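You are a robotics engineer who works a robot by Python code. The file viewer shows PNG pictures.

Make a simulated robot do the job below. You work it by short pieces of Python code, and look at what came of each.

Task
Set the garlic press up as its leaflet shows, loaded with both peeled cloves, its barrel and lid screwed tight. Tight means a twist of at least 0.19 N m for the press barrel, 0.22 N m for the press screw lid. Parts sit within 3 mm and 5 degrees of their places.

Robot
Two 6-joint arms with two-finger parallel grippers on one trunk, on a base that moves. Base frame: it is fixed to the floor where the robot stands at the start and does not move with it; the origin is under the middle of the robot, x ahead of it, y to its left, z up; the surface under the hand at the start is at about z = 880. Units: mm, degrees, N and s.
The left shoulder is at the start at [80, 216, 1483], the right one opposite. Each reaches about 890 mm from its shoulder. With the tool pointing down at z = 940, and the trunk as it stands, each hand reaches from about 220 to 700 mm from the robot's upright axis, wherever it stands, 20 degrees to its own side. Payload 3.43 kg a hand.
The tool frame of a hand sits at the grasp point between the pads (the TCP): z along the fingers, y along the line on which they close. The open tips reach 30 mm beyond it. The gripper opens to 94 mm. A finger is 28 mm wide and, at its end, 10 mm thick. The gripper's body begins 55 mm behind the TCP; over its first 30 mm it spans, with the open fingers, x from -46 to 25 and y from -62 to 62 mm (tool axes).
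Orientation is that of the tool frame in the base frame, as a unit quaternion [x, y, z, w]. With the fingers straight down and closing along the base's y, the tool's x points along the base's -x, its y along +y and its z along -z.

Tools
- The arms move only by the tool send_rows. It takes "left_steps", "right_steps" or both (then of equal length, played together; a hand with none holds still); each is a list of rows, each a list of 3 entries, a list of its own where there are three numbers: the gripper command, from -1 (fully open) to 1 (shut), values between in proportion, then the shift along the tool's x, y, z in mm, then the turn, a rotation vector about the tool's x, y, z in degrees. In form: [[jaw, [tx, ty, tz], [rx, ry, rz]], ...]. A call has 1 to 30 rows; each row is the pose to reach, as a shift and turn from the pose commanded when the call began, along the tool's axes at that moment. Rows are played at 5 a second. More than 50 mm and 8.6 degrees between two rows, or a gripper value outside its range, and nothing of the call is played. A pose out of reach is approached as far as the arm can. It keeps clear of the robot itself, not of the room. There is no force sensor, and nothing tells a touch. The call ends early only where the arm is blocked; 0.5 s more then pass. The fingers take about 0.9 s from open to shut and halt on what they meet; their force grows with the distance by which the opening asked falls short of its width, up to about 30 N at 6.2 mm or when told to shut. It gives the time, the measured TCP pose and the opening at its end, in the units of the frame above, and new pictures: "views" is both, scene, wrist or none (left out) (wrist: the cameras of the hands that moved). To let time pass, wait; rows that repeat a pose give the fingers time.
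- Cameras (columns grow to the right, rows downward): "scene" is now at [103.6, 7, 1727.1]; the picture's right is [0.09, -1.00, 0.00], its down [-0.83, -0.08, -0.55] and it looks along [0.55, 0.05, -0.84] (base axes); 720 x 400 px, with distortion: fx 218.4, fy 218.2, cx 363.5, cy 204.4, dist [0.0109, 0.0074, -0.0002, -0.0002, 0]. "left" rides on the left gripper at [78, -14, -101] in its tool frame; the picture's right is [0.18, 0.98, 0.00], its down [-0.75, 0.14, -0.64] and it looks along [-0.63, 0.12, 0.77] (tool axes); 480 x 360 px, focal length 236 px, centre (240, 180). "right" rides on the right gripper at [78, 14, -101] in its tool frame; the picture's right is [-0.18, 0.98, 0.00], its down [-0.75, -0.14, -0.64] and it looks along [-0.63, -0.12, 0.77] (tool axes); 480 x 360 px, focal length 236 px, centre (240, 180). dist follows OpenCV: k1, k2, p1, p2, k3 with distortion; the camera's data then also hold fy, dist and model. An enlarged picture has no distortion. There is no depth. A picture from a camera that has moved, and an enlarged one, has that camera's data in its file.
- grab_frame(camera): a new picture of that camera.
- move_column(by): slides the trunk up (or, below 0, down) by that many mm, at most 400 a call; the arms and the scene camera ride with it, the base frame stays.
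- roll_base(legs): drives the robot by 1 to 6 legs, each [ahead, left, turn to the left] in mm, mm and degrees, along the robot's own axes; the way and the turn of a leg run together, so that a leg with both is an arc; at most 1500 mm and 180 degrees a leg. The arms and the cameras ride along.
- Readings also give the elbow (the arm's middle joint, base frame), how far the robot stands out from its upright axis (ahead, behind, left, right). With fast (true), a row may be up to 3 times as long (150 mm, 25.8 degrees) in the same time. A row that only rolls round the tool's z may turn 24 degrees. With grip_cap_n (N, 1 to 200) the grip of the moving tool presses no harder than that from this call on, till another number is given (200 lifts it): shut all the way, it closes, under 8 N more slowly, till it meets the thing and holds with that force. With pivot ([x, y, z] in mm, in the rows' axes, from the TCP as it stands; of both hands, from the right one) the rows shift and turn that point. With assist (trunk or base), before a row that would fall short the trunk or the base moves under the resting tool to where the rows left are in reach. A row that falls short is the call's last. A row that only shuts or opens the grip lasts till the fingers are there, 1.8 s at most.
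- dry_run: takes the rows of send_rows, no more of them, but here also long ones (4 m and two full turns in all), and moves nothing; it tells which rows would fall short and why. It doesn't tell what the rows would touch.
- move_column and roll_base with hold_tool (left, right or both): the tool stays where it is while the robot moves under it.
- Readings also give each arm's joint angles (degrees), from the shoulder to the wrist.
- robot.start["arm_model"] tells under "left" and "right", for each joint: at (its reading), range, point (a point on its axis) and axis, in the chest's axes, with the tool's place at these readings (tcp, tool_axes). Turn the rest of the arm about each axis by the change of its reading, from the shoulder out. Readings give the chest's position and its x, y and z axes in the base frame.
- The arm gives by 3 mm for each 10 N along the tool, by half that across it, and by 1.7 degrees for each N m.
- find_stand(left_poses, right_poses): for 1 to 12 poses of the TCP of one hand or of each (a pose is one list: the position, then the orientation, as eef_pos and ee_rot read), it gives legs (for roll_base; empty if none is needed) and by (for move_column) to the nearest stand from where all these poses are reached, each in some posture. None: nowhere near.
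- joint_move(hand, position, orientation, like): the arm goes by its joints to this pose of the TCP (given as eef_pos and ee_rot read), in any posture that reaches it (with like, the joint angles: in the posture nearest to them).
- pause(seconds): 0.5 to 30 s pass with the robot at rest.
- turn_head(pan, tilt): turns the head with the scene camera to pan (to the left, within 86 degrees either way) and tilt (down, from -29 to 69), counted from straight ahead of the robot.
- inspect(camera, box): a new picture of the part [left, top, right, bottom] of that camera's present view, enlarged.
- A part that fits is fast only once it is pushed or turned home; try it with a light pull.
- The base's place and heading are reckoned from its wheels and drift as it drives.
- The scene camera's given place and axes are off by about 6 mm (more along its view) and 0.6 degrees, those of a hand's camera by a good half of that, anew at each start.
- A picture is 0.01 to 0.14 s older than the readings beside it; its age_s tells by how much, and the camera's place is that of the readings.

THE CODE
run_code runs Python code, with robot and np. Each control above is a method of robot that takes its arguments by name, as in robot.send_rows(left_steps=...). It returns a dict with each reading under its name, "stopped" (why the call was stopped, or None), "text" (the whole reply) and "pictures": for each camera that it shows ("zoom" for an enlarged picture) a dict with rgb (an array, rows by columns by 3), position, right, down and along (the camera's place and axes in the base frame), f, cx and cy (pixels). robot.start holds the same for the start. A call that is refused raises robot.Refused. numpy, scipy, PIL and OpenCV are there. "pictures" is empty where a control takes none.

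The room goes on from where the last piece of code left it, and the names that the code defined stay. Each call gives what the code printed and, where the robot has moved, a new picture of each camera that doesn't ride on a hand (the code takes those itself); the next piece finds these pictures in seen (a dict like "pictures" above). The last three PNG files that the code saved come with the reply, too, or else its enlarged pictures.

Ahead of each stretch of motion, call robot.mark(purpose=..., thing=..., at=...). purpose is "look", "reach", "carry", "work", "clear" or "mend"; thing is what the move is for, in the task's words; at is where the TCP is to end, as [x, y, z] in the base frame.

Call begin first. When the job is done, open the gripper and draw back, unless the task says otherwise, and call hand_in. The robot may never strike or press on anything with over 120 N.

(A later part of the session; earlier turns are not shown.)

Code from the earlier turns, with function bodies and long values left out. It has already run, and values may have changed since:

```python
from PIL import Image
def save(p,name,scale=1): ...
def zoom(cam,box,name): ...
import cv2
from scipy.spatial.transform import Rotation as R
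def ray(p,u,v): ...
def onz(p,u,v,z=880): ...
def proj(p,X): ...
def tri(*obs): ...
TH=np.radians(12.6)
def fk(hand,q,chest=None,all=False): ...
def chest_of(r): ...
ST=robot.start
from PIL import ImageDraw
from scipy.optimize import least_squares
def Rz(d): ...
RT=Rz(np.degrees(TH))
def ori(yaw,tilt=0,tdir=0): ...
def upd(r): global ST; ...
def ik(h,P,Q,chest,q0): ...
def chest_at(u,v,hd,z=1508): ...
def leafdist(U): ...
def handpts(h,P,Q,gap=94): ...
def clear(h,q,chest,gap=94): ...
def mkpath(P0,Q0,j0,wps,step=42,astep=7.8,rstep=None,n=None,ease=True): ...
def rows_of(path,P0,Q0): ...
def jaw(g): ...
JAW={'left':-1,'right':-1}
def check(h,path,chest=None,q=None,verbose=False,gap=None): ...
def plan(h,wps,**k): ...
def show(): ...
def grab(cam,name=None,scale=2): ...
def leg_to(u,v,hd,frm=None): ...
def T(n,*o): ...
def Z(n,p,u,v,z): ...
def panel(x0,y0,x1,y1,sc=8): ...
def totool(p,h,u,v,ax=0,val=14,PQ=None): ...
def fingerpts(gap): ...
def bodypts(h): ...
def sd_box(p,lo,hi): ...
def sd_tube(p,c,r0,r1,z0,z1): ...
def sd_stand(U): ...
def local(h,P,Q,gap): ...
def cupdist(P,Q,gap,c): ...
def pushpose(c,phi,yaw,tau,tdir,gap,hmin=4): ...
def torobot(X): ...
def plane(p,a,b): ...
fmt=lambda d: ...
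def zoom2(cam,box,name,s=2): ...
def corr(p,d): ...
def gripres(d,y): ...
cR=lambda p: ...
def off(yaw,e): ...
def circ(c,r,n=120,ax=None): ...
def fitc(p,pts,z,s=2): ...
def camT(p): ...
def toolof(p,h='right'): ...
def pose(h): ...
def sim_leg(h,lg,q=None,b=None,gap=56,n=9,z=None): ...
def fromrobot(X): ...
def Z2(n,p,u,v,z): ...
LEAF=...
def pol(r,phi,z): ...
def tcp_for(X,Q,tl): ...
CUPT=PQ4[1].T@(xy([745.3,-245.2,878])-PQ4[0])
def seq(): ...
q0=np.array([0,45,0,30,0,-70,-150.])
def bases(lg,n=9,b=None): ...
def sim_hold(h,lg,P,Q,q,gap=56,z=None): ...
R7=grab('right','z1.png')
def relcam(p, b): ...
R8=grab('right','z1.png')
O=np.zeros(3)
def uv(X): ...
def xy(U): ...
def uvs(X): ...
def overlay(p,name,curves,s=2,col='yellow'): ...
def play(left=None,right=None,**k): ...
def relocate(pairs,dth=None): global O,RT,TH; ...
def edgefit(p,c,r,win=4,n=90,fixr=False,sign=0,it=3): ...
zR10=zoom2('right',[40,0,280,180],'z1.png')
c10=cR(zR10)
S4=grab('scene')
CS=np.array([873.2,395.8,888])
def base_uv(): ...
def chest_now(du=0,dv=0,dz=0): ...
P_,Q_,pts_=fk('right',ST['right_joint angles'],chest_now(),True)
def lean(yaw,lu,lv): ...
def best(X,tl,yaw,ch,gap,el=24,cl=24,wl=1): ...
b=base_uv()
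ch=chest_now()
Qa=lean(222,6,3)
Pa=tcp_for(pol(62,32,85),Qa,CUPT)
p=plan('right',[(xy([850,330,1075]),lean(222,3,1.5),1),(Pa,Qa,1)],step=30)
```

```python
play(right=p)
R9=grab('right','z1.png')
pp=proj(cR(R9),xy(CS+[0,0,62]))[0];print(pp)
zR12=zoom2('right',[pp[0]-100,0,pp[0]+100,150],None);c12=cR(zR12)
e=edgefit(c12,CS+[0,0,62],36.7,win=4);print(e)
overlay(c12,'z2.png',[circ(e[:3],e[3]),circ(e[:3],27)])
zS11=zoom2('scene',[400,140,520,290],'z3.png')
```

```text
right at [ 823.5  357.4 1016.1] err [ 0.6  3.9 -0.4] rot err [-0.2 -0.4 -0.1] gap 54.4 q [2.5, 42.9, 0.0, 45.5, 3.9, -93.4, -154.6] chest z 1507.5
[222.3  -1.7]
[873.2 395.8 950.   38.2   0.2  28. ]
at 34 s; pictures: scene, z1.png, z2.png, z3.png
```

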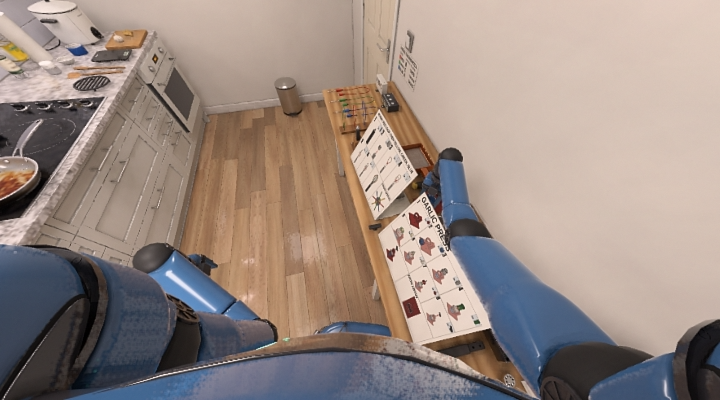

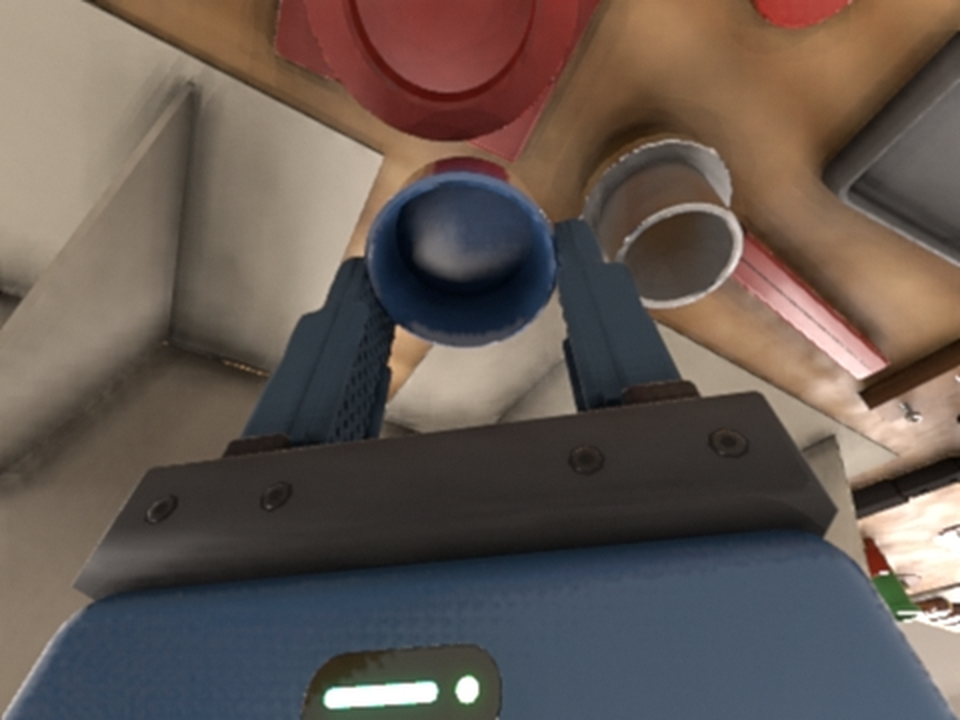

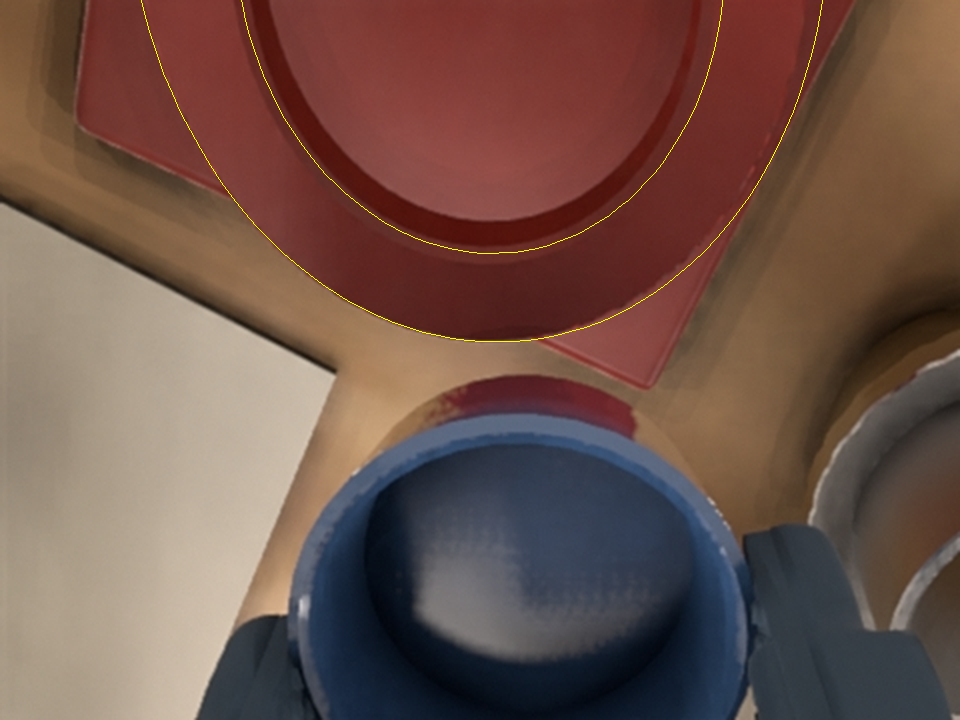

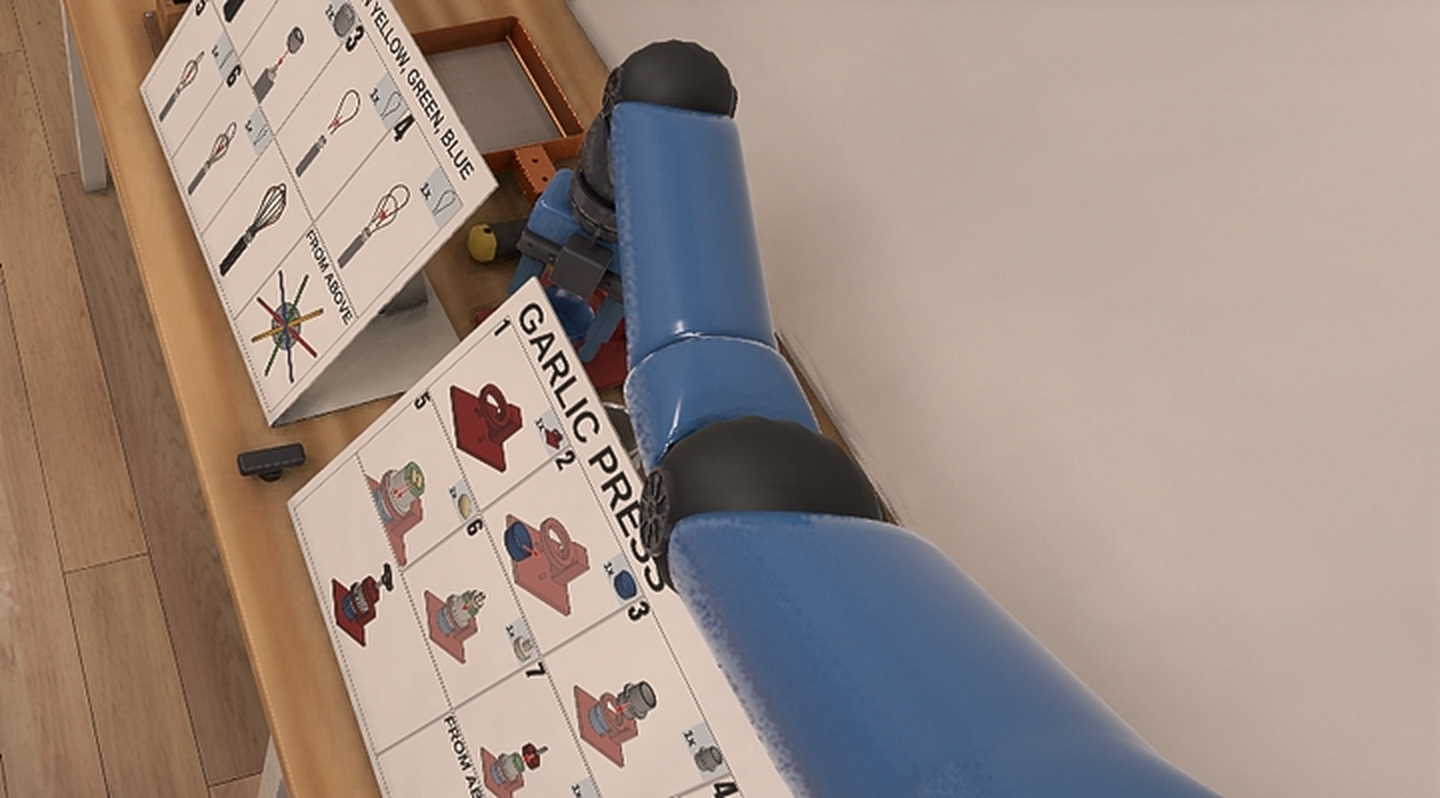

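```python
rp=[(232,197),(300,272),(400,325),(500,340),(600,320),(700,248),(755,175),(800,50)]
for z in(946,950,954): print('outer',fitc(c12,rp,z),'bore bottom',fitc(c12,[(268,0),(300,100),(380,188),(490,221),(600,183),(670,85),(690,0)],z-12.5),'bore top',fitc(c12,[(248,0),(285,115),(375,212),(490,245),(610,203),(685,100),(708,0)],z-1.5))
for z in(884,888,892):
    a=uv(onz(c12,76/2,124/2,z));b=uv(onz(c12,652/2,388/2,z));d=(a-b)/np.linalg.norm(a-b);print(z,a,b,np.linalg.norm(a-b),np.degrees(np.arctan2(-d[0],d[1])),(a+b)/2+55*np.array([d[1],-d[0],0]))
zR13=zoom2('right',[280,55,400,165],'z1.png');c13=cR(zR13)
for z in(946,950,954): print(edgefit(c13,[848.5,275.3,z],24.6,win=4))
Z2('foot',c12,336,373,881)
```

```text
outer [871.5 395.8 946.   38.3   0.3] bore bottom [870.5 395.8 933.5  26.2   0.3] bore top [871.7 395.9 944.5  26.8   0.3]
outer [872.2 395.9 950.   37.3   0.3] bore bottom [871.2 396.  937.5  25.6   0.3] bore top [872.3 396.  948.5  26.1   0.2]
outer [872.9 396.  954.   36.4   0.3] bore bottom [871.8 396.1 941.5  25.    0.3] bore top [873.  396.1 952.5  25.5   0.2]
884 [810.4 443.7 884. ] [824.7 334.7 884. ] 109.94157817051311 7.42430737788599 [872.1 396.3 884. ]
888 [812.  442.9 888. ] [826.  335.9 888. ] 107.97456663978951 7.424307377885958 [873.5 396.5 888. ]
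892 [813.6 442.2 892. ] [827.3 337.1 892. ] 106.00755510906586 7.424307377885988 [875.  396.7 892. ]
[848.3 274.2 946.   23.3   0.2  46. ]
[847.6 277.1 950.   24.5   0.1  70. ]
[848.9 280.2 954.   23.9   0.1  70. ]
foot [793.1 389.2 881. ]
at 34 s; pictures: z1.png
```

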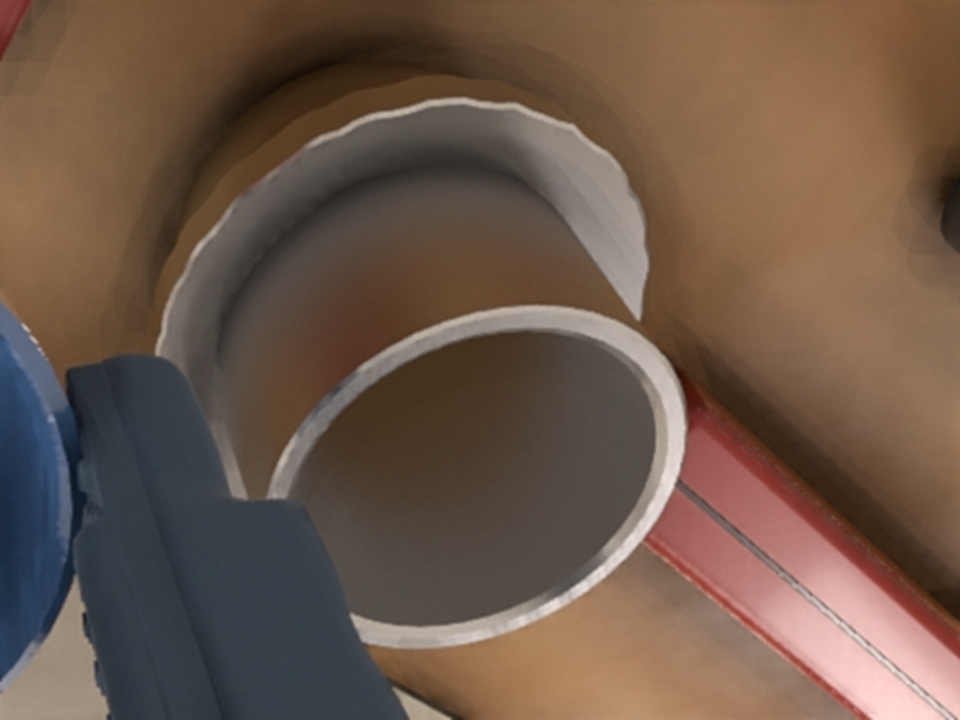

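```python
CS=np.array([872.2,396.,888]);SYAW=7;BAR=np.array([847.6,277,878])
def sd_cup(P,Q):
    t=np.linspace(0,2*np.pi,48);L=np.vstack([np.c_[r*np.cos(t),r*np.sin(t),0*t-h] for r,h in((25.2,0),(26.6,12),(28,25))])+CUPT
    return sd_stand(uvs(P+L@Q.T))
def report(p,ch,gap=None,cup=False,q=None):
    q=np.array(ST['right_joint angles']) if q is None else q
    for P,Q,j in p:
        g=gap if gap is not None else (1-j)*47
        q,e=ik('right',P,Q,ch,q);print(uv(P),'e%.1f el %.1f'%(e,q[3]),clear('right',q,ch,g),fmt(local('right',P,Q,g)),('| cup '+fmt(sd_cup(P,Q))) if cup else '')
    return q
ch=chest_now()
Pd,Qd,l=best(pol(67,32,15),CUPT,222,ch,55,el=26,cl=22);print(l)
w=[(tcp_for(pol(71,32,66),lean(222,6,3.5),CUPT),lean(222,6,3.5),1),(tcp_for(pol(71,32,26),Qd,CUPT),Qd,1),(Pd,Qd,1)]
p=plan('right',w,step=15)
report(p,ch,55,True)
print(robot.dry_run(right_steps=rows_of(p,*pose('right')))['text'])
```

```text
[4.3 3. ]
[ 820.3  353.6 1010.9] e0.0 el 46.3 [62.2 37.3 42.6 11.7] ring 37.3 col 80.4 plate 90.7 barrel 34.1 | cup ring 14.1 col 65.7 plate 76.5 barrel 37.5
[ 815.7  348.1 1000. ] e0.0 el 46.4 [57.6 29.8 41.1 17. ] ring 35.8 col 84.2 plate 79.9 barrel 23.6 | cup ring 9.1 col 69.4 plate 65.5 barrel 30.7
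[814.8 347.7 987. ] e0.0 el 43.6 [58.8 25.8 40.4 20.6] ring 32.2 col 83.2 plate 67.0 barrel 15.2 | cup ring 6.8 col 67.3 plate 52.6 barrel 29.3
[814.3 347.5 973.8] e0.0 el 40.4 [60.9 21.7 39.6 24.9] ring 31.2 col 82.1 plate 54.2 barrel 14.1 | cup ring 4.3 col 66.0 plate 39.7 barrel 26.6
[814.1 347.5 960.7] e0.0 el 36.4 [64.6 17.8 38.9 29.7] ring 29.2 col 80.9 plate 41.3 barrel 12.0 | cup ring 3.9 col 66.0 plate 26.9 barrel 22.3
[815.6 348.7 950.6] e0.0 el 30.4 [73.7 18.7 39.9 34.6] ring 26.6 col 78.0 plate 31.1 barrel 8.4 | cup ring 8.7 col 64.6 plate 16.8 barrel 22.0
[817.2 350.  946.5] e0.0 el 25.9 [82.4 21.6 41.4 37.2] ring 24.4 col 74.3 plate 27.0 barrel 6.8 | cup ring 12.6 col 63.4 plate 12.7 barrel 22.3
every row is in reach
at 34 s; pictures: scene
```

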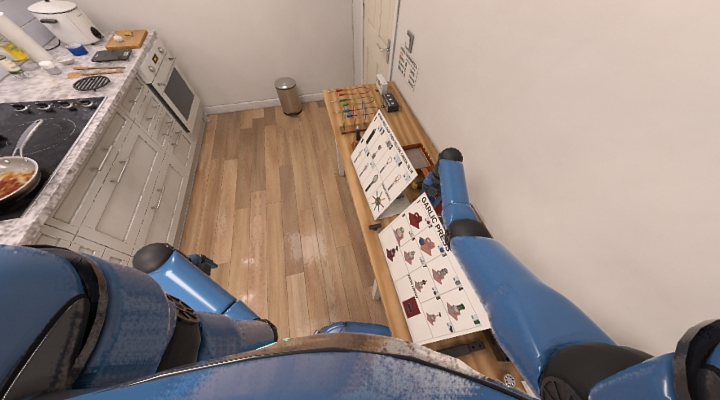

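```python
play(right=p)
R10=grab('right','z1.png')
zS12=zoom2('scene',[400,140,520,290],'z2.png')
zR14=zoom2('right',[130,0,370,180],'z3.png');c14=cR(zR14)
ch=chest_now();print(clear('right',np.array(ST['right_joint angles']),ch,55))
```

```text
right at [817.9 348.9 945.5] err [ 0.8 -1.1 -0.9] rot err [-0.1  0.6 -0.1] gap 54.4 q [2.0, 46.2, 0.0, 26.1, 3.4, -77.0, -155.1] chest z 1507.5
[80.8 22.2 44.1 39.3]
at 36 s; pictures: scene, z1.png, z2.png, z3.png
```

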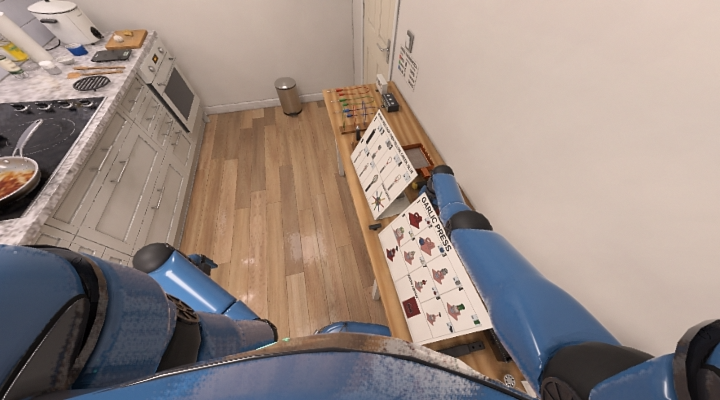

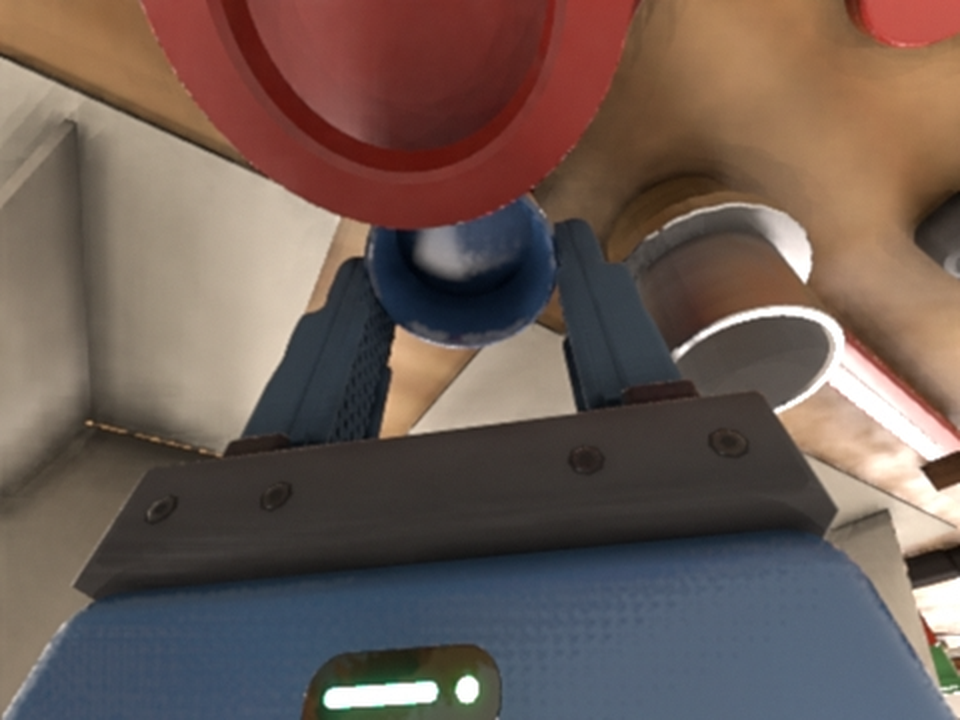

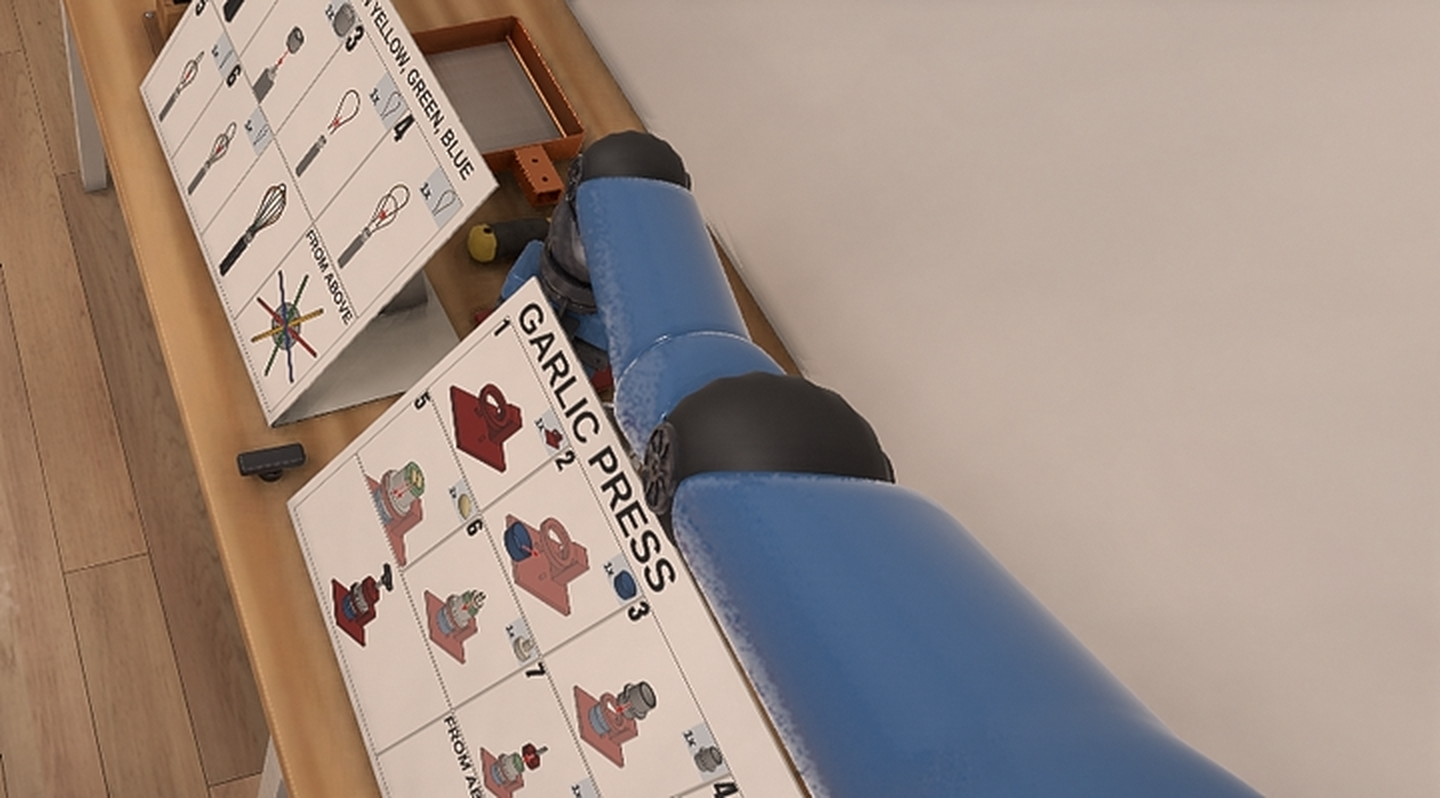

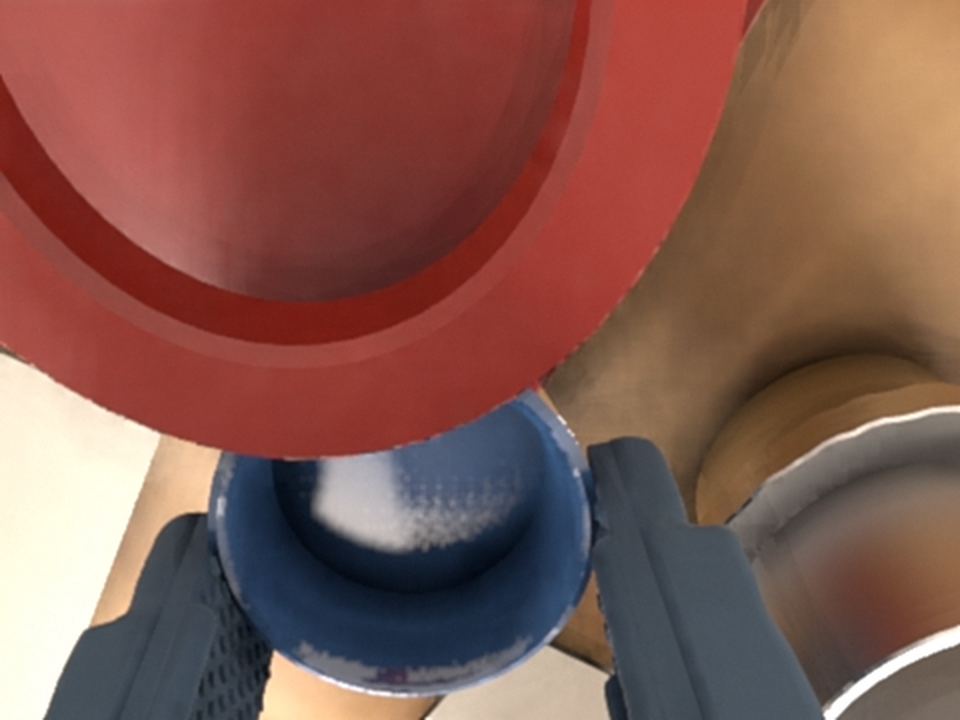

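```python
rp=[(10,350),(110,412),(220,452),(330,457),(450,428),(560,365),(660,245),(720,120)]
for z in(949,951,953): print(fitc(c14,rp,z),edgefit(cR(R10),[872,396,z],37,win=3),'bore',fitc(c14,[(0,172),(100,272),(200,326),(300,345),(400,322),(500,248),(560,145),(590,10)],z-1.5))
```

```text
[872.9 396.2 949.   37.7   0.3] [872.8 395.8 949.   37.4   0.1  41. ] bore [872.7 396.  947.5  25.8   0.2]
[873.4 396.1 951.   36.8   0.3] [873.3 395.8 951.   36.6   0.2  39. ] bore [873.2 396.  949.5  25.3   0.2]
[873.8 396.  953.   36.    0.3] [873.7 395.6 953.   35.7   0.1  41. ] bore [873.6 395.9 951.5  24.7   0.2]
at 36 s; pictures: none, as the robot has not moved
```

```python
CS=np.array([873.2,396.,888]);PH=28;YW=180+PH+SYAW
ch=chest_now()
Ps,Qs,l=best(pol(36.5,PH,2.3),CUPT,YW,ch,55,el=26,cl=20);print(l)
Pm_,Qm_,l=best(pol(50,PH+1,10),CUPT,YW+3,ch,55,el=26,cl=20);print(l)
p1=plan('right',[(Pm_,Qm_,1),(Ps,Qs,1)],step=13,astep=3)
q=report(p1,ch,55,True)
TIP=[0,0,30]
Pb,Qb,l=best(pol(80,PH,13),TIP,YW,ch,14,el=26,cl=20);print(l)
Pp,Qp,l=best(pol(55,PH,13),TIP,YW,ch,14,el=26,cl=18);print(l)
p2=mkpath(Ps,Qs,jaw(62),[(Pb,Qb,jaw(62))],step=13);q=report(p2,ch,q=q)
p3=mkpath(Pb,Qb,jaw(14),[(Pp,Qp,jaw(14))],step=10);q=report(p3,ch,q=q)
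```

```text
[ 1.7 -5. ]
[ 1.9 -0.7]
[819.8 351.9 945. ] e0.0 el 26.0 [80.9 22.  44.1 39.6] ring 22.5 col 73.5 plate 25.4 barrel 7.5 | cup ring 13.5 col 61.4 plate 11.5 barrel 23.5
[823.6 356.6 943.3] e0.0 el 25.8 [80.7 21.2 43.9 41.3] ring 17.5 col 69.0 plate 23.8 barrel 11.2 | cup ring 13.8 col 56.0 plate 10.7 barrel 27.6
[827.6 360.5 940.9] e0.0 el 25.9 [79.6 19.8 44.  44. ] ring 13.2 col 64.6 plate 21.6 barrel 14.4 | cup ring 14.8 col 51.1 plate 9.1 barrel 30.2
[832.  363.5 937.7] e0.0 el 26.0 [77.4 19.7 49.5 49.4] ring 7.7 col 60.0 plate 17.7 barrel 17.2 | cup ring 16.7 col 47.1 plate 5.6 barrel 32.5
[835.9 365.4 934.3] e0.0 el 25.7 [76.  19.6 54.6 54.5] ring 3.1 col 56.3 plate 13.6 barrel 18.8 | cup ring 19.0 col 44.5 plate 1.8 barrel 34.3
[837.7 366.  932.7] e0.0 el 25.6 [75.3 19.5 57.  56.9] ring 1.0 col 54.8 plate 11.6 barrel 17.9 | cup ring 20.2 col 43.6 plate -0.0 barrel 35.1
[ 9.1 -1.2]
[ 3.2 -4. ]
[832.5 362.7 932.3] e0.0 el 25.8 [74.7 19.2 57.4 55. ] ring 7.8 col 60.8 plate 10.7 barrel 13.0 
[823.2 356.5 931.5] e0.0 el 25.7 [74.1 18.7 58.2 52. ] ring 16.7 col 59.8 plate 9.4 barrel 9.1 
[815.7 351.7 930.9] e0.0 el 25.3 [74.3 18.5 58.9 49.9] ring 24.0 col 54.8 plate 8.7 barrel 7.4 
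[812.4 349.5 930.6] e0.0 el 25.1 [74.6 18.4 59.2 49.2] ring 27.2 col 52.7 plate 8.7 barrel 7.1 
[815.9 352.1 930.7] e0.0 el 25.4 [74.3 18.1 58.3 49.8] ring 19.1 col 55.1 plate 10.0 barrel 27.0 
[822.4 356.9 930.8] e0.0 el 25.6 [74.2 17.6 56.6 51.3] ring 12.0 col 59.5 plate 10.7 barrel 28.0 
[827.5 360.7 930.8] e0.0 el 25.6 [74.5 17.4 55.3 52.7] ring 6.3 col 63.0 plate 11.2 barrel 28.2 
[829.8 362.4 930.9] e0.0 el 25.5 [74.8 17.3 54.7 53.3] ring 3.7 col 61.9 plate 11.5 barrel 28.3
at 36 s; pictures: none, as the robot has not moved
```

```python
Ps=Ps+RT@(pol(37.3,PH,0)-pol(36.5,PH,0))
p1=plan('right',[(Pm_,Qm_,1),(Ps,Qs,1)],step=13,astep=3)
p1+=[(Ps,Qs,jaw(62))]
play(right=p1)
R11=grab('right','z1.png')
zR15=zoom2('right',[110,0,370,195],None);c15=cR(zR15)
e=edgefit(c15,CS+[0,0,62.5],36.9,win=2.5);print(e)
e2=edgefit(c15,pol(37,PH,25),28,win=4);print(e2,pol(37,PH,25))
overlay(c15,'z2.png',[circ(e[:3],e[3]),circ(e2[:3],e2[3])])
```

```text
right at [835.  366.1 932.4] err [-2.   0.5 -0.3] rot err [ 0.1 -0.5 -0. ] gap 61.7 q [3.0, 44.9, 0.0, 26.1, 3.4, -66.8, -149.4] chest z 1507.5
[871.8 395.7 950.5  36.7   0.1  44. ]
[839.6 374.6 913.   27.9   0.1  52. ] [842.9 374.8 913. ]
at 38 s; pictures: scene, z1.png, z2.png
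```

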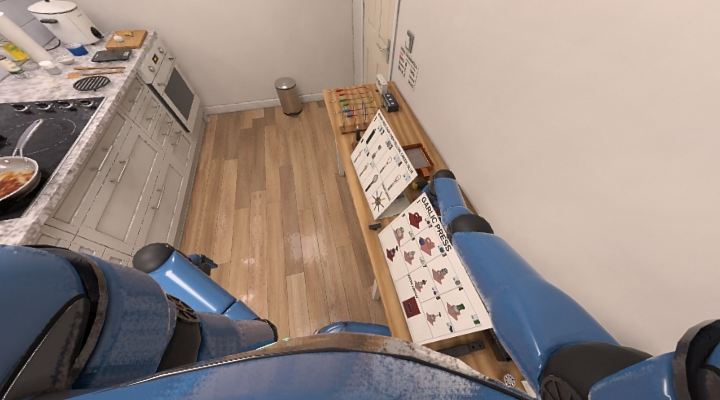

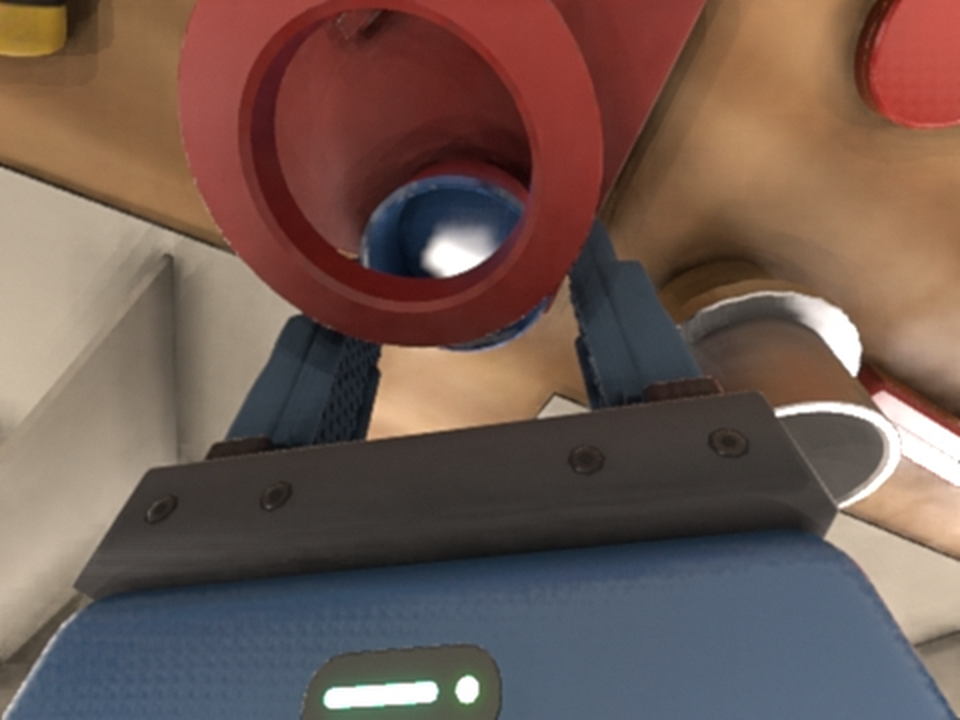

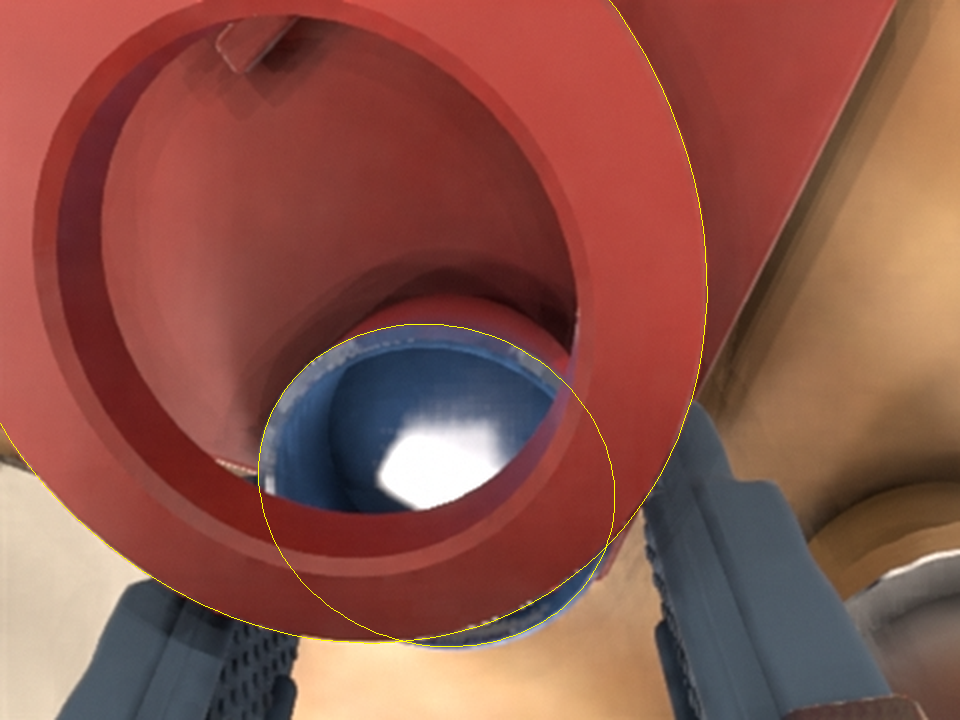

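```python
CS=np.array([871.8,395.7,888]);BAR=np.array([846.5,276.7,878]);PH=26.5
ch=chest_now()
Pb,Qb,l=best(pol(82,PH,13),TIP,YW-1,ch,14,el=26,cl=20);print(l)
Pp,Qp,l=best(pol(53.7,PH,13),TIP,YW-1,ch,14,el=25.5,cl=18);print(l)
p2=plan('right',[(Pb,Qb,jaw(62))],step=14)
p2[-1]=(p2[-1][0],p2[-1][1],jaw(40))
p2+=[(Pb,Qb,jaw(15))]
p3=mkpath(Pb,Qb,jaw(15),[(Pp,Qp,jaw(15))],step=9)
report(p2+p3,ch)
robot.mark(purpose='work',thing='blue cup',at=[float(x) for x in Pp])
play(right=p2+p3)
R12=grab('right','z1.png')
zR16=zoom2('right',[70,0,350,210],None);c16=cR(zR16)
e=edgefit(c16,CS+[0,0,62.5],36.8,win=2.5);print(e)
e2=edgefit(c16,pol(13,PH,25),28,win=3.5);print(e2,pol(13,PH,25))
overlay(c16,'z2.png',[circ(e[:3],e[3]),circ(e2[:3],e2[3])])
```

```text
[10.2 -1.8]
[ 3.4 -4.7]
[829.7 362.7 932. ] e0.0 el 26.0 [74.3 16.6 54.4 52.5] ring 9.2 col 61.8 plate 10.5 barrel 13.0 
[819.9 356.6 931.3] e0.0 el 25.8 [73.9 17.1 57.2 50.1] ring 18.0 col 59.0 plate 8.9 barrel 10.0 
[812.1 351.7 930.8] e0.0 el 25.2 [74.4 17.7 59.5 48.7] ring 25.2 col 53.4 plate 8.0 barrel 8.5 
[808.7 349.5 930.5] e0.0 el 24.8 [74.8 18.  60.5 48.2] ring 25.4 col 51.0 plate 7.6 barrel 17.6 
[808.7 349.5 930.5] e0.0 el 24.8 [74.8 18.  60.5 48.2] ring 24.2 col 51.0 plate 9.1 barrel 24.0 
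[811.7 351.6 930.6] e0.0 el 25.0 [74.7 17.8 59.7 48.7] ring 21.1 col 52.9 plate 9.4 barrel 24.9 
[817.1 355.4 930.7] e0.0 el 25.2 [74.8 17.5 58.1 49.8] ring 15.2 col 56.5 plate 10.0 barrel 26.8 
[822.5 359.2 930.7] e0.0 el 25.2 [75.2 17.3 56.6 51. ] ring 9.5 col 60.1 plate 10.6 barrel 27.1 
[826.9 362.3 930.8] e0.0 el 25.0 [75.8 17.2 55.3 52.2] ring 4.7 col 62.6 plate 11.1 barrel 27.4 
[828.8 363.6 930.8] e0.0 el 24.9 [76.2 17.2 54.8 52.8] ring 2.6 col 61.4 plate 11.3 barrel 27.4 
right at [828.1 364.5 930.5] err [-0.7  0.9 -0.4] rot err [-0.2  0.2  0.3] gap 15.0 q [3.1, 46.1, 0.0, 23.5, 5.5, -67.0, -149.7] chest z 1507.5
[872.2 395.4 950.5  36.2   0.1  58. ]
[859.9 388.5 913.   27.4   0.3  45. ] [861.  388.5 913. ]
at 43 s; pictures: scene, z1.png, z2.png
```

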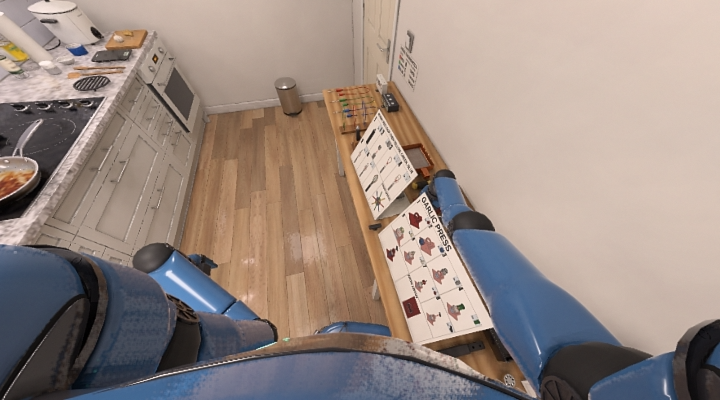

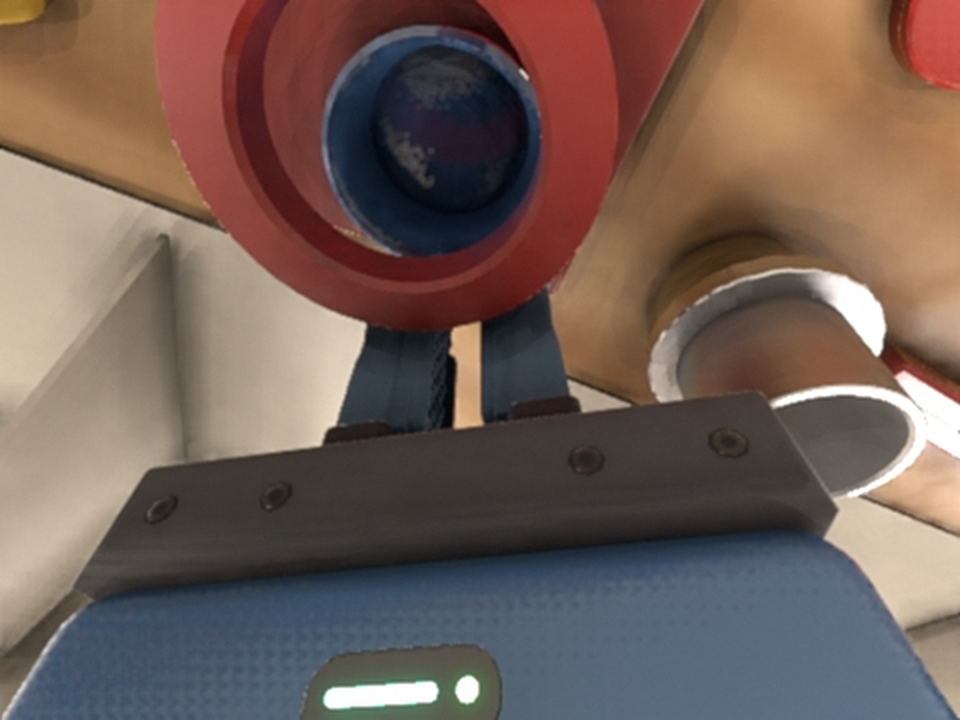

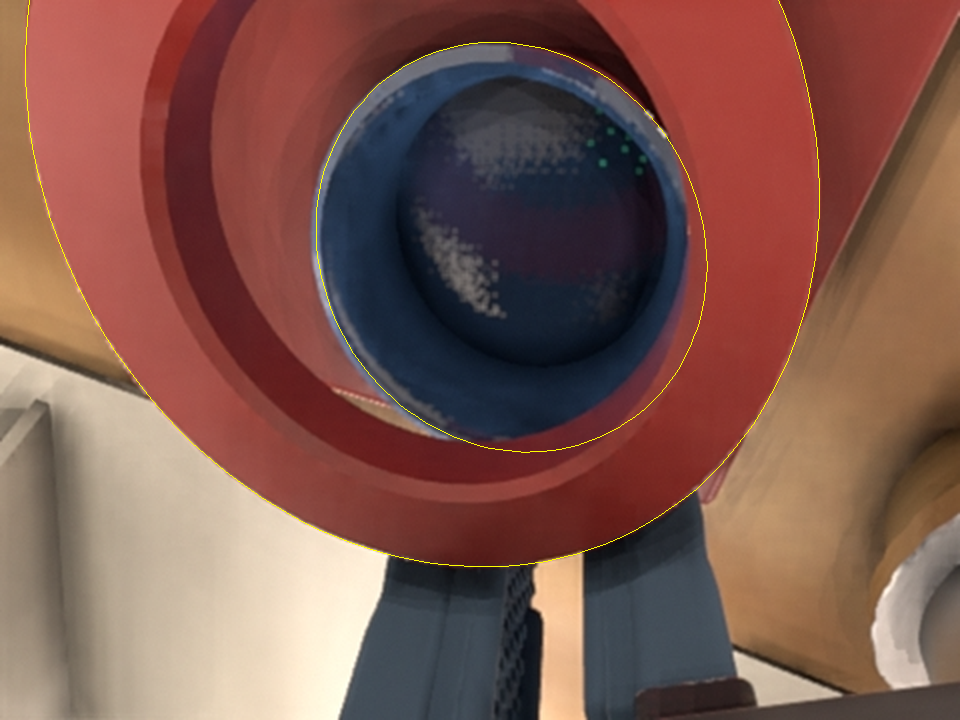

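```python
CS=np.array([872.2,395.6,887.5]);CUPC=np.array([859.9,388.6,887.5])
def fingerpts(gap):
    L=[]
    for z in np.r_[np.arange(30,-45,-2.5)]:
        t=9.5 if z>5 else 14.5
        for x in np.linspace(-14,14,5):
            for y in(0 if z>6 else -2.5*(abs(x)>10 and gap>5),t/2,t):
                L+=[[x,gap/2+y,z],[x,-gap/2-y,z]]
    return np.array(L)
def incup(P,Q,c):
    p=uvs(P+fingerpts(0)@Q.T)-c;r=np.linalg.norm(p[:,:2],axis=1);m=p[:,2]<25.5
    return ((23.0+2.7*p[m,2]/25)-r[m]).min() if m.any() else 99
for dv in(45,55,65):
  ch=chest_now(dv=dv);print('dv',dv)
  for n,X,Q,c in[('over',pol(3,22,70),lean(209,4.5,2.5),CUPC),('enter',pol(7,22,21),lean(209,4.5,2.5),CUPC),('mid',pol(0,22,12),lean(203,0,0),pol(9,22,0)),('home',pol(-8.5,8,9),lean(197,-5,-1),CS)]:
    P=tcp_for(X,Q,TIP);q,e=ik('right',P,Q,ch,q0)
    print('  ',n,uv(P),'e%.1f el %.1f'%(e,q[3]),clear('right',q,ch,0),fmt(local('right',P,Q,0)),'cup %.1f'%incup(P,Q,c))
for dv in(-70,-85,-100):
  ch=chest_now(dv=dv);print('dv',dv)
  for z in(962,966):
    Q=ori(215);P=xy([847,277,z]);q,e=ik('right',P,Q,ch,q0);print('  barrel',z,'e%.1f el %.1f'%(e,q[3]),clear('right',q,ch,70))
```

```text
dv 45
   over [871.9 395.5 987.4] e0.0 el 27.7 [95.6 65.5 89.1 66.3] ring 10.7 col 20.3 plate 68.7 barrel 78.8 cup 99.0
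   enter [868.4 393.5 938.4] e12.9 el 12.5 [113.2  58.2  82.7  80.3] ring 2.0 col 17.5 plate 19.7 barrel 49.8 cup 1.9
   mid [872.2 395.6 929.5] e8.2 el 12.5 [107.5  47.3  73.7  87.4] ring 5.3 col 15.5 plate 12.0 barrel 37.9 cup -0.9
   home [877.8 397.3 926.4] e4.9 el 12.5 [104.5  38.4  63.7  93. ] ring 1.6 col 11.9 plate 7.7 barrel 33.7 cup -0.4
dv 55
   over [871.9 395.5 987.4] e0.0 el 35.7 [74.8 51.6 89.1 66.3] ring 10.7 col 20.3 plate 68.7 barrel 78.8 cup 99.0
   enter [868.4 393.5 938.4] e6.4 el 12.5 [111.7  58.3  86.2  84.2] ring 2.0 col 17.5 plate 19.7 barrel 49.8 cup 1.9
   mid [872.2 395.6 929.5] e1.6 el 12.5 [106.   47.4  77.   91.3] ring 5.3 col 15.5 plate 12.0 barrel 37.9 cup -0.9
   home [877.8 397.3 926.4] e0.0 el 21.1 [82.  28.8 66.2 95.9] ring 1.6 col 11.9 plate 7.7 barrel 33.7 cup -0.4
dv 65
   over [871.9 395.5 987.4] e0.0 el 41.5 [60.  41.7 89.1 66.3] ring 10.7 col 20.3 plate 68.7 barrel 78.8 cup 99.0
   enter [868.4 393.5 938.4] e0.0 el 13.9 [106.5  56.6  89.6  88.1] ring 2.0 col 17.5 plate 19.7 barrel 49.8 cup 1.9
   mid [872.2 395.6 929.5] e0.0 el 27.2 [68.7 27.7 77.9 92.3] ring 5.3 col 15.5 plate 12.0 barrel 37.9 cup -0.9
   home [877.8 397.3 926.4] e0.0 el 31.6 [56.7 14.  66.2 95.9] ring 1.6 col 11.9 plate 7.7 barrel 33.7 cup -0.4
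dv -70
  barrel 962 e0.0 el 39.9 [55.  18.7 60.2 55.2]
  barrel 966 e0.0 el 41.3 [53.5 18.8 60.  53.2]
dv -85
  barrel 962 e0.0 el 29.5 [79.8 33.8 60.2 55.2]
  barrel 966 e0.0 el 31.6 [76.5 33.5 60.  53.2]
dv -100
  barrel 962 e3.9 el 12.5 [123.8  50.5  58.6  53.1]
  barrel 966 e2.2 el 12.5 [125.5  52.8  59.1  52. ]
at 43 s; pictures: none, as the robot has not moved
```

```python
ch=chest_now();DV=63
Qo=lean(209,5,0.5);Po=tcp_for(pol(3,22,73)-[0,DV,0],Qo,TIP)
Q1=lean(212,7,-2);P1=tcp_for(pol(58,30,30),Q1,TIP)
Q2=lean(210,7,0);P2=tcp_for(pol(60,50,62),Q2,TIP)
p=plan('right',[(P1,Q1,jaw(10)),(P2,Q2,1),(Po,Qo,1)],step=22)
q=report(p,ch)
```

```text
[828.6 361.8 940.6] e0.0 el 24.8 [80.3 26.6 59.5 51.2] ring 3.5 col 63.6 plate 21.1 barrel 35.6 
[832.1 355.6 958.5] e0.0 el 32.4 [69.6 30.1 65.2 48.3] ring 4.8 col 65.6 plate 38.8 barrel 34.1 
[839.3 348.3 974.6] e0.0 el 39.5 [59.6 30.2 71.5 47.5] ring 5.6 col 65.0 plate 55.2 barrel 32.9 
[852.6 339.9 985.3] e0.0 el 43.6 [54.  32.4 83.  54.1] ring 8.0 col 58.6 plate 66.2 barrel 23.5 
[866.  333.9 989.6] e0.0 el 44.9 [52.5 36.2 95.1 63.7] ring 13.3 col 52.0 plate 71.0 barrel 19.8 
[872.2 331.4 990.4] e0.0 el 44.9 [ 52.8  38.4 100.2  69. ] ring 15.9 col 49.9 plate 72.0 barrel 19.6
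at 43 s; pictures: none, as the robot has not moved
```

```python
robot.mark(purpose='reach',thing='blue cup',at=[float(x) for x in xy([868.4,393.5,938.4])])
play(right=p)
b=base_uv();r=upd(robot.roll_base(legs=[leg_to(b[0],b[1]+DV,b[2])]));show()
R13=grab('right','z1.png')
pp=proj(cR(R13),xy(CS+[0,0,62]))[0];print(pp,uv(pose('right')[0]))
zR17=zoom2('right',[pp[0]-100,pp[1]-85,pp[0]+100,pp[1]+65],None);c17=cR(zR17)
e=edgefit(c17,CS+[0,0,62.5],36.6,win=5);print(e)
overlay(c17,'z2.png',[circ(e[:3],e[3]),circ(e[:3]+CUPC-CS-[0,0,37.5],27.8)])
```

```text
right at [872.3 330.3 990.3] err [ 0.1 -1.1 -0.1] rot err [0.2 0.4 0.1] gap 0.0 q [8.3, 40.8, 0.0, 45.0, 4.4, -88.8, -147.8] chest z 1507.5
left uv [ -16.8  302.9 1014.4] gap 94.0 q [61.0, 0.2, 0.0, 110.1, 0.2, -110.5, -130.8]
right uv [872.6 397.  990.4] gap 0.0 q [8.3, 40.9, 0.0, 44.8, 4.4, -88.6, -147.8]
t 46.2 base [ 385.6 -112.9   70. ] chest z 1507.7
[238.6 127.1] [872.6 397.  990.4]
[871.3 396.1 950.   36.7   0.2  66. ]
at 46 s; pictures: scene, z1.png, z2.png
```

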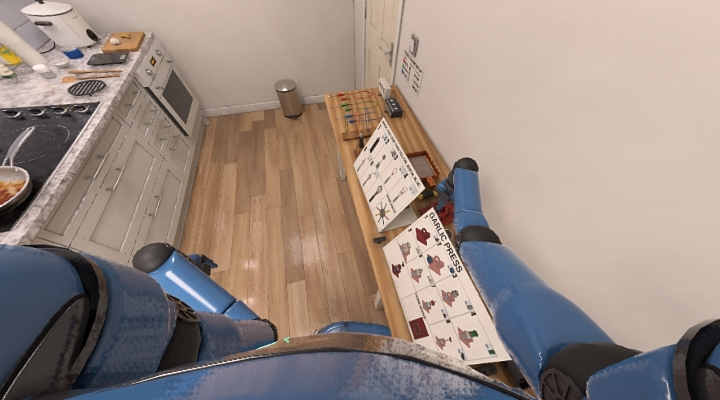

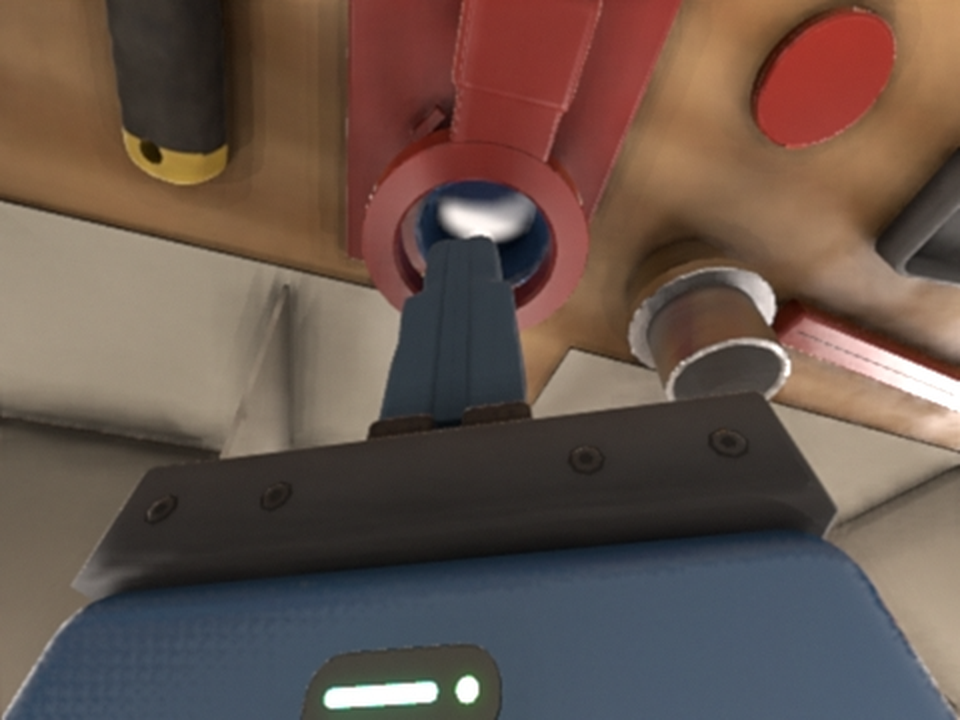

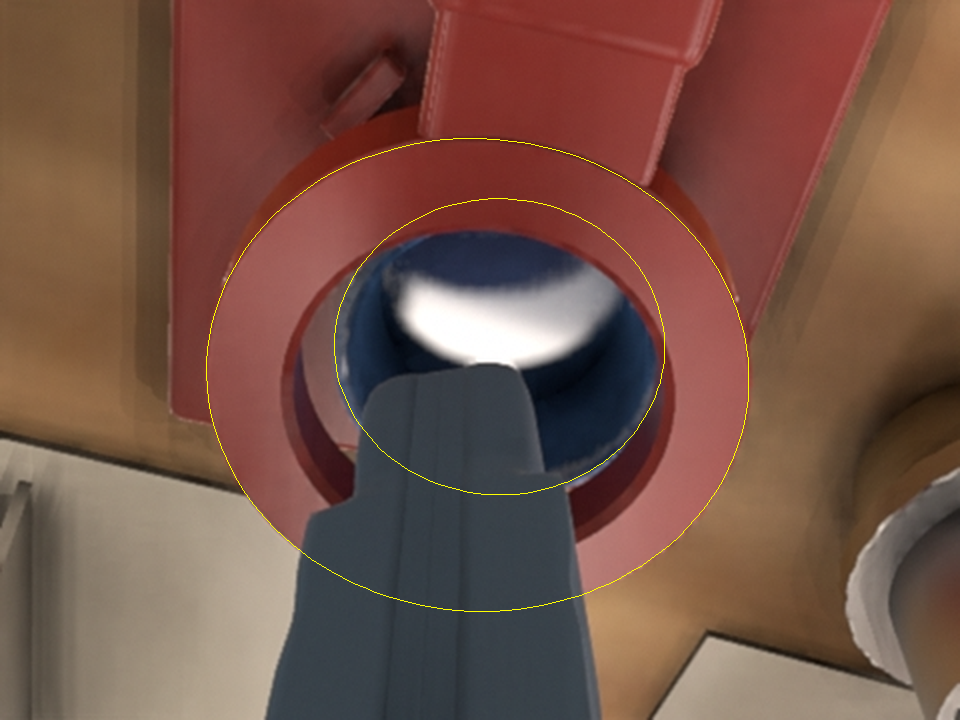

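```python
d=np.array([871.3,396.1,887.5])-CS;CS=CS+d;CUPC=CUPC+d;BAR=BAR+d*[1,1,0]
ch=chest_now()
Qe=lean(209,5.5,-0.5);Pe=tcp_for(pol(7.3,22,22),Qe,TIP)
Pe0=Pe-Qe[:,2]*30
Qm2=lean(204,0.5,0);Pm2=tcp_for(pol(1.5,22,11),Qm2,TIP)
Qh=lean(199,-4.5,0.3);Ph=tcp_for(pol(-8.3,12,9),Qh,TIP)
pa=plan('right',[(Pe0,Qe,1),(Pe,Qe,1),(Pm2,Qm2,1),(Ph,Qh,1)],step=9,astep=2.2)
q=np.array(ST['right_joint angles'])
for P,Q,j in pa:
    q,e=ik('right',P,Q,ch,q);print(uv(P+30*Q[:,2])-CS,'e%.1f el %.1f'%(e,q[3]),clear('right',q,ch,0),fmt(local('right',P,Q,0)),'cup0 %.1f cupH %.1f'%(incup(P,Q,CUPC),incup(P,Q,CS)))
print(robot.dry_run(right_steps=rows_of(pa,*pose('right')))['text'])
```

```text
[-2.  -0.8 68.5] e0.0 el 44.6 [52.2 37.3 91.9 68. ] ring 9.8 col 19.1 plate 67.0 barrel 79.4 cup0 99.0 cupH 99.0
[-2.8 -2.9 60.3] e0.0 el 44.0 [49.8 33.3 92.1 71.3] ring 4.7 col 19.3 plate 58.7 barrel 76.3 cup0 99.0 cupH 99.0
[-3.5 -3.8 51.7] e0.0 el 42.7 [49.3 30.7 92.2 75. ] ring 3.6 col 19.2 plate 50.1 barrel 72.1 cup0 99.0 cupH 99.0
[-4.3 -3.8 43.1] e0.0 el 39.9 [52.1 30.1 92.3 78.7] ring 3.5 col 17.4 plate 41.5 barrel 65.9 cup0 99.0 cupH 99.0
[-5.3 -3.7 34.5] e0.0 el 36.8 [55.8 30.2 92.2 82.2] ring 0.8 col 17.5 plate 32.9 barrel 57.6 cup0 99.0 cupH 99.0
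[-6.2 -3.6 25.9] e0.0 el 33.1 [60.8 31.2 92.  85.8] ring 0.6 col 17.5 plate 24.3 barrel 49.3 cup0 2.6 cupH 13.8
[-5.9 -3.4 19.5] e0.0 el 30.8 [63.6 30.5 89.7 88.2] ring 0.8 col 17.4 plate 18.1 barrel 43.2 cup0 1.6 cupH 2.2
[-4.5 -2.7 15.4] e0.0 el 29.7 [64.7 28.6 85.2 89.4] ring 1.8 col 17.1 plate 14.4 barrel 39.7 cup0 -0.3 cupH 3.1
[-2.8 -1.6 12.4] e0.0 el 28.4 [66.6 27.7 81.1 90.6] ring 3.2 col 16.7 plate 11.9 barrel 37.5 cup0 -2.7 cupH 4.6
[-0.9 -0.5 10.8] e0.0 el 27.8 [67.3 26.1 77.  91.2] ring 4.6 col 16.2 plate 10.7 barrel 36.6 cup0 -4.9 cupH 6.3
[1.3 0.5 9.9] e0.0 el 27.8 [66.9 24.1 73.3 92. ] ring 4.7 col 15.2 plate 9.5 barrel 36.1 cup0 -7.5 cupH 6.0
[4.2 1.5 9.2] e0.0 el 27.4 [67.5 22.8 70.1 93.2] ring 3.0 col 13.6 plate 8.4 barrel 36.0 cup0 -10.4 cupH 3.3
[6.7 2.3 9. ] e0.0 el 27.0 [68.5 22.2 67.9 94.3] ring 1.4 col 12.0 plate 7.9 barrel 36.2 cup0 -12.9 cupH 0.9
[7.8 2.7 9. ] e0.0 el 26.7 [69.  22.  66.9 94.8] ring 0.6 col 11.3 plate 7.7 barrel 36.4 cup0 -14.1 cupH -0.2
every row is in reach
at 46 s; pictures: scene
```

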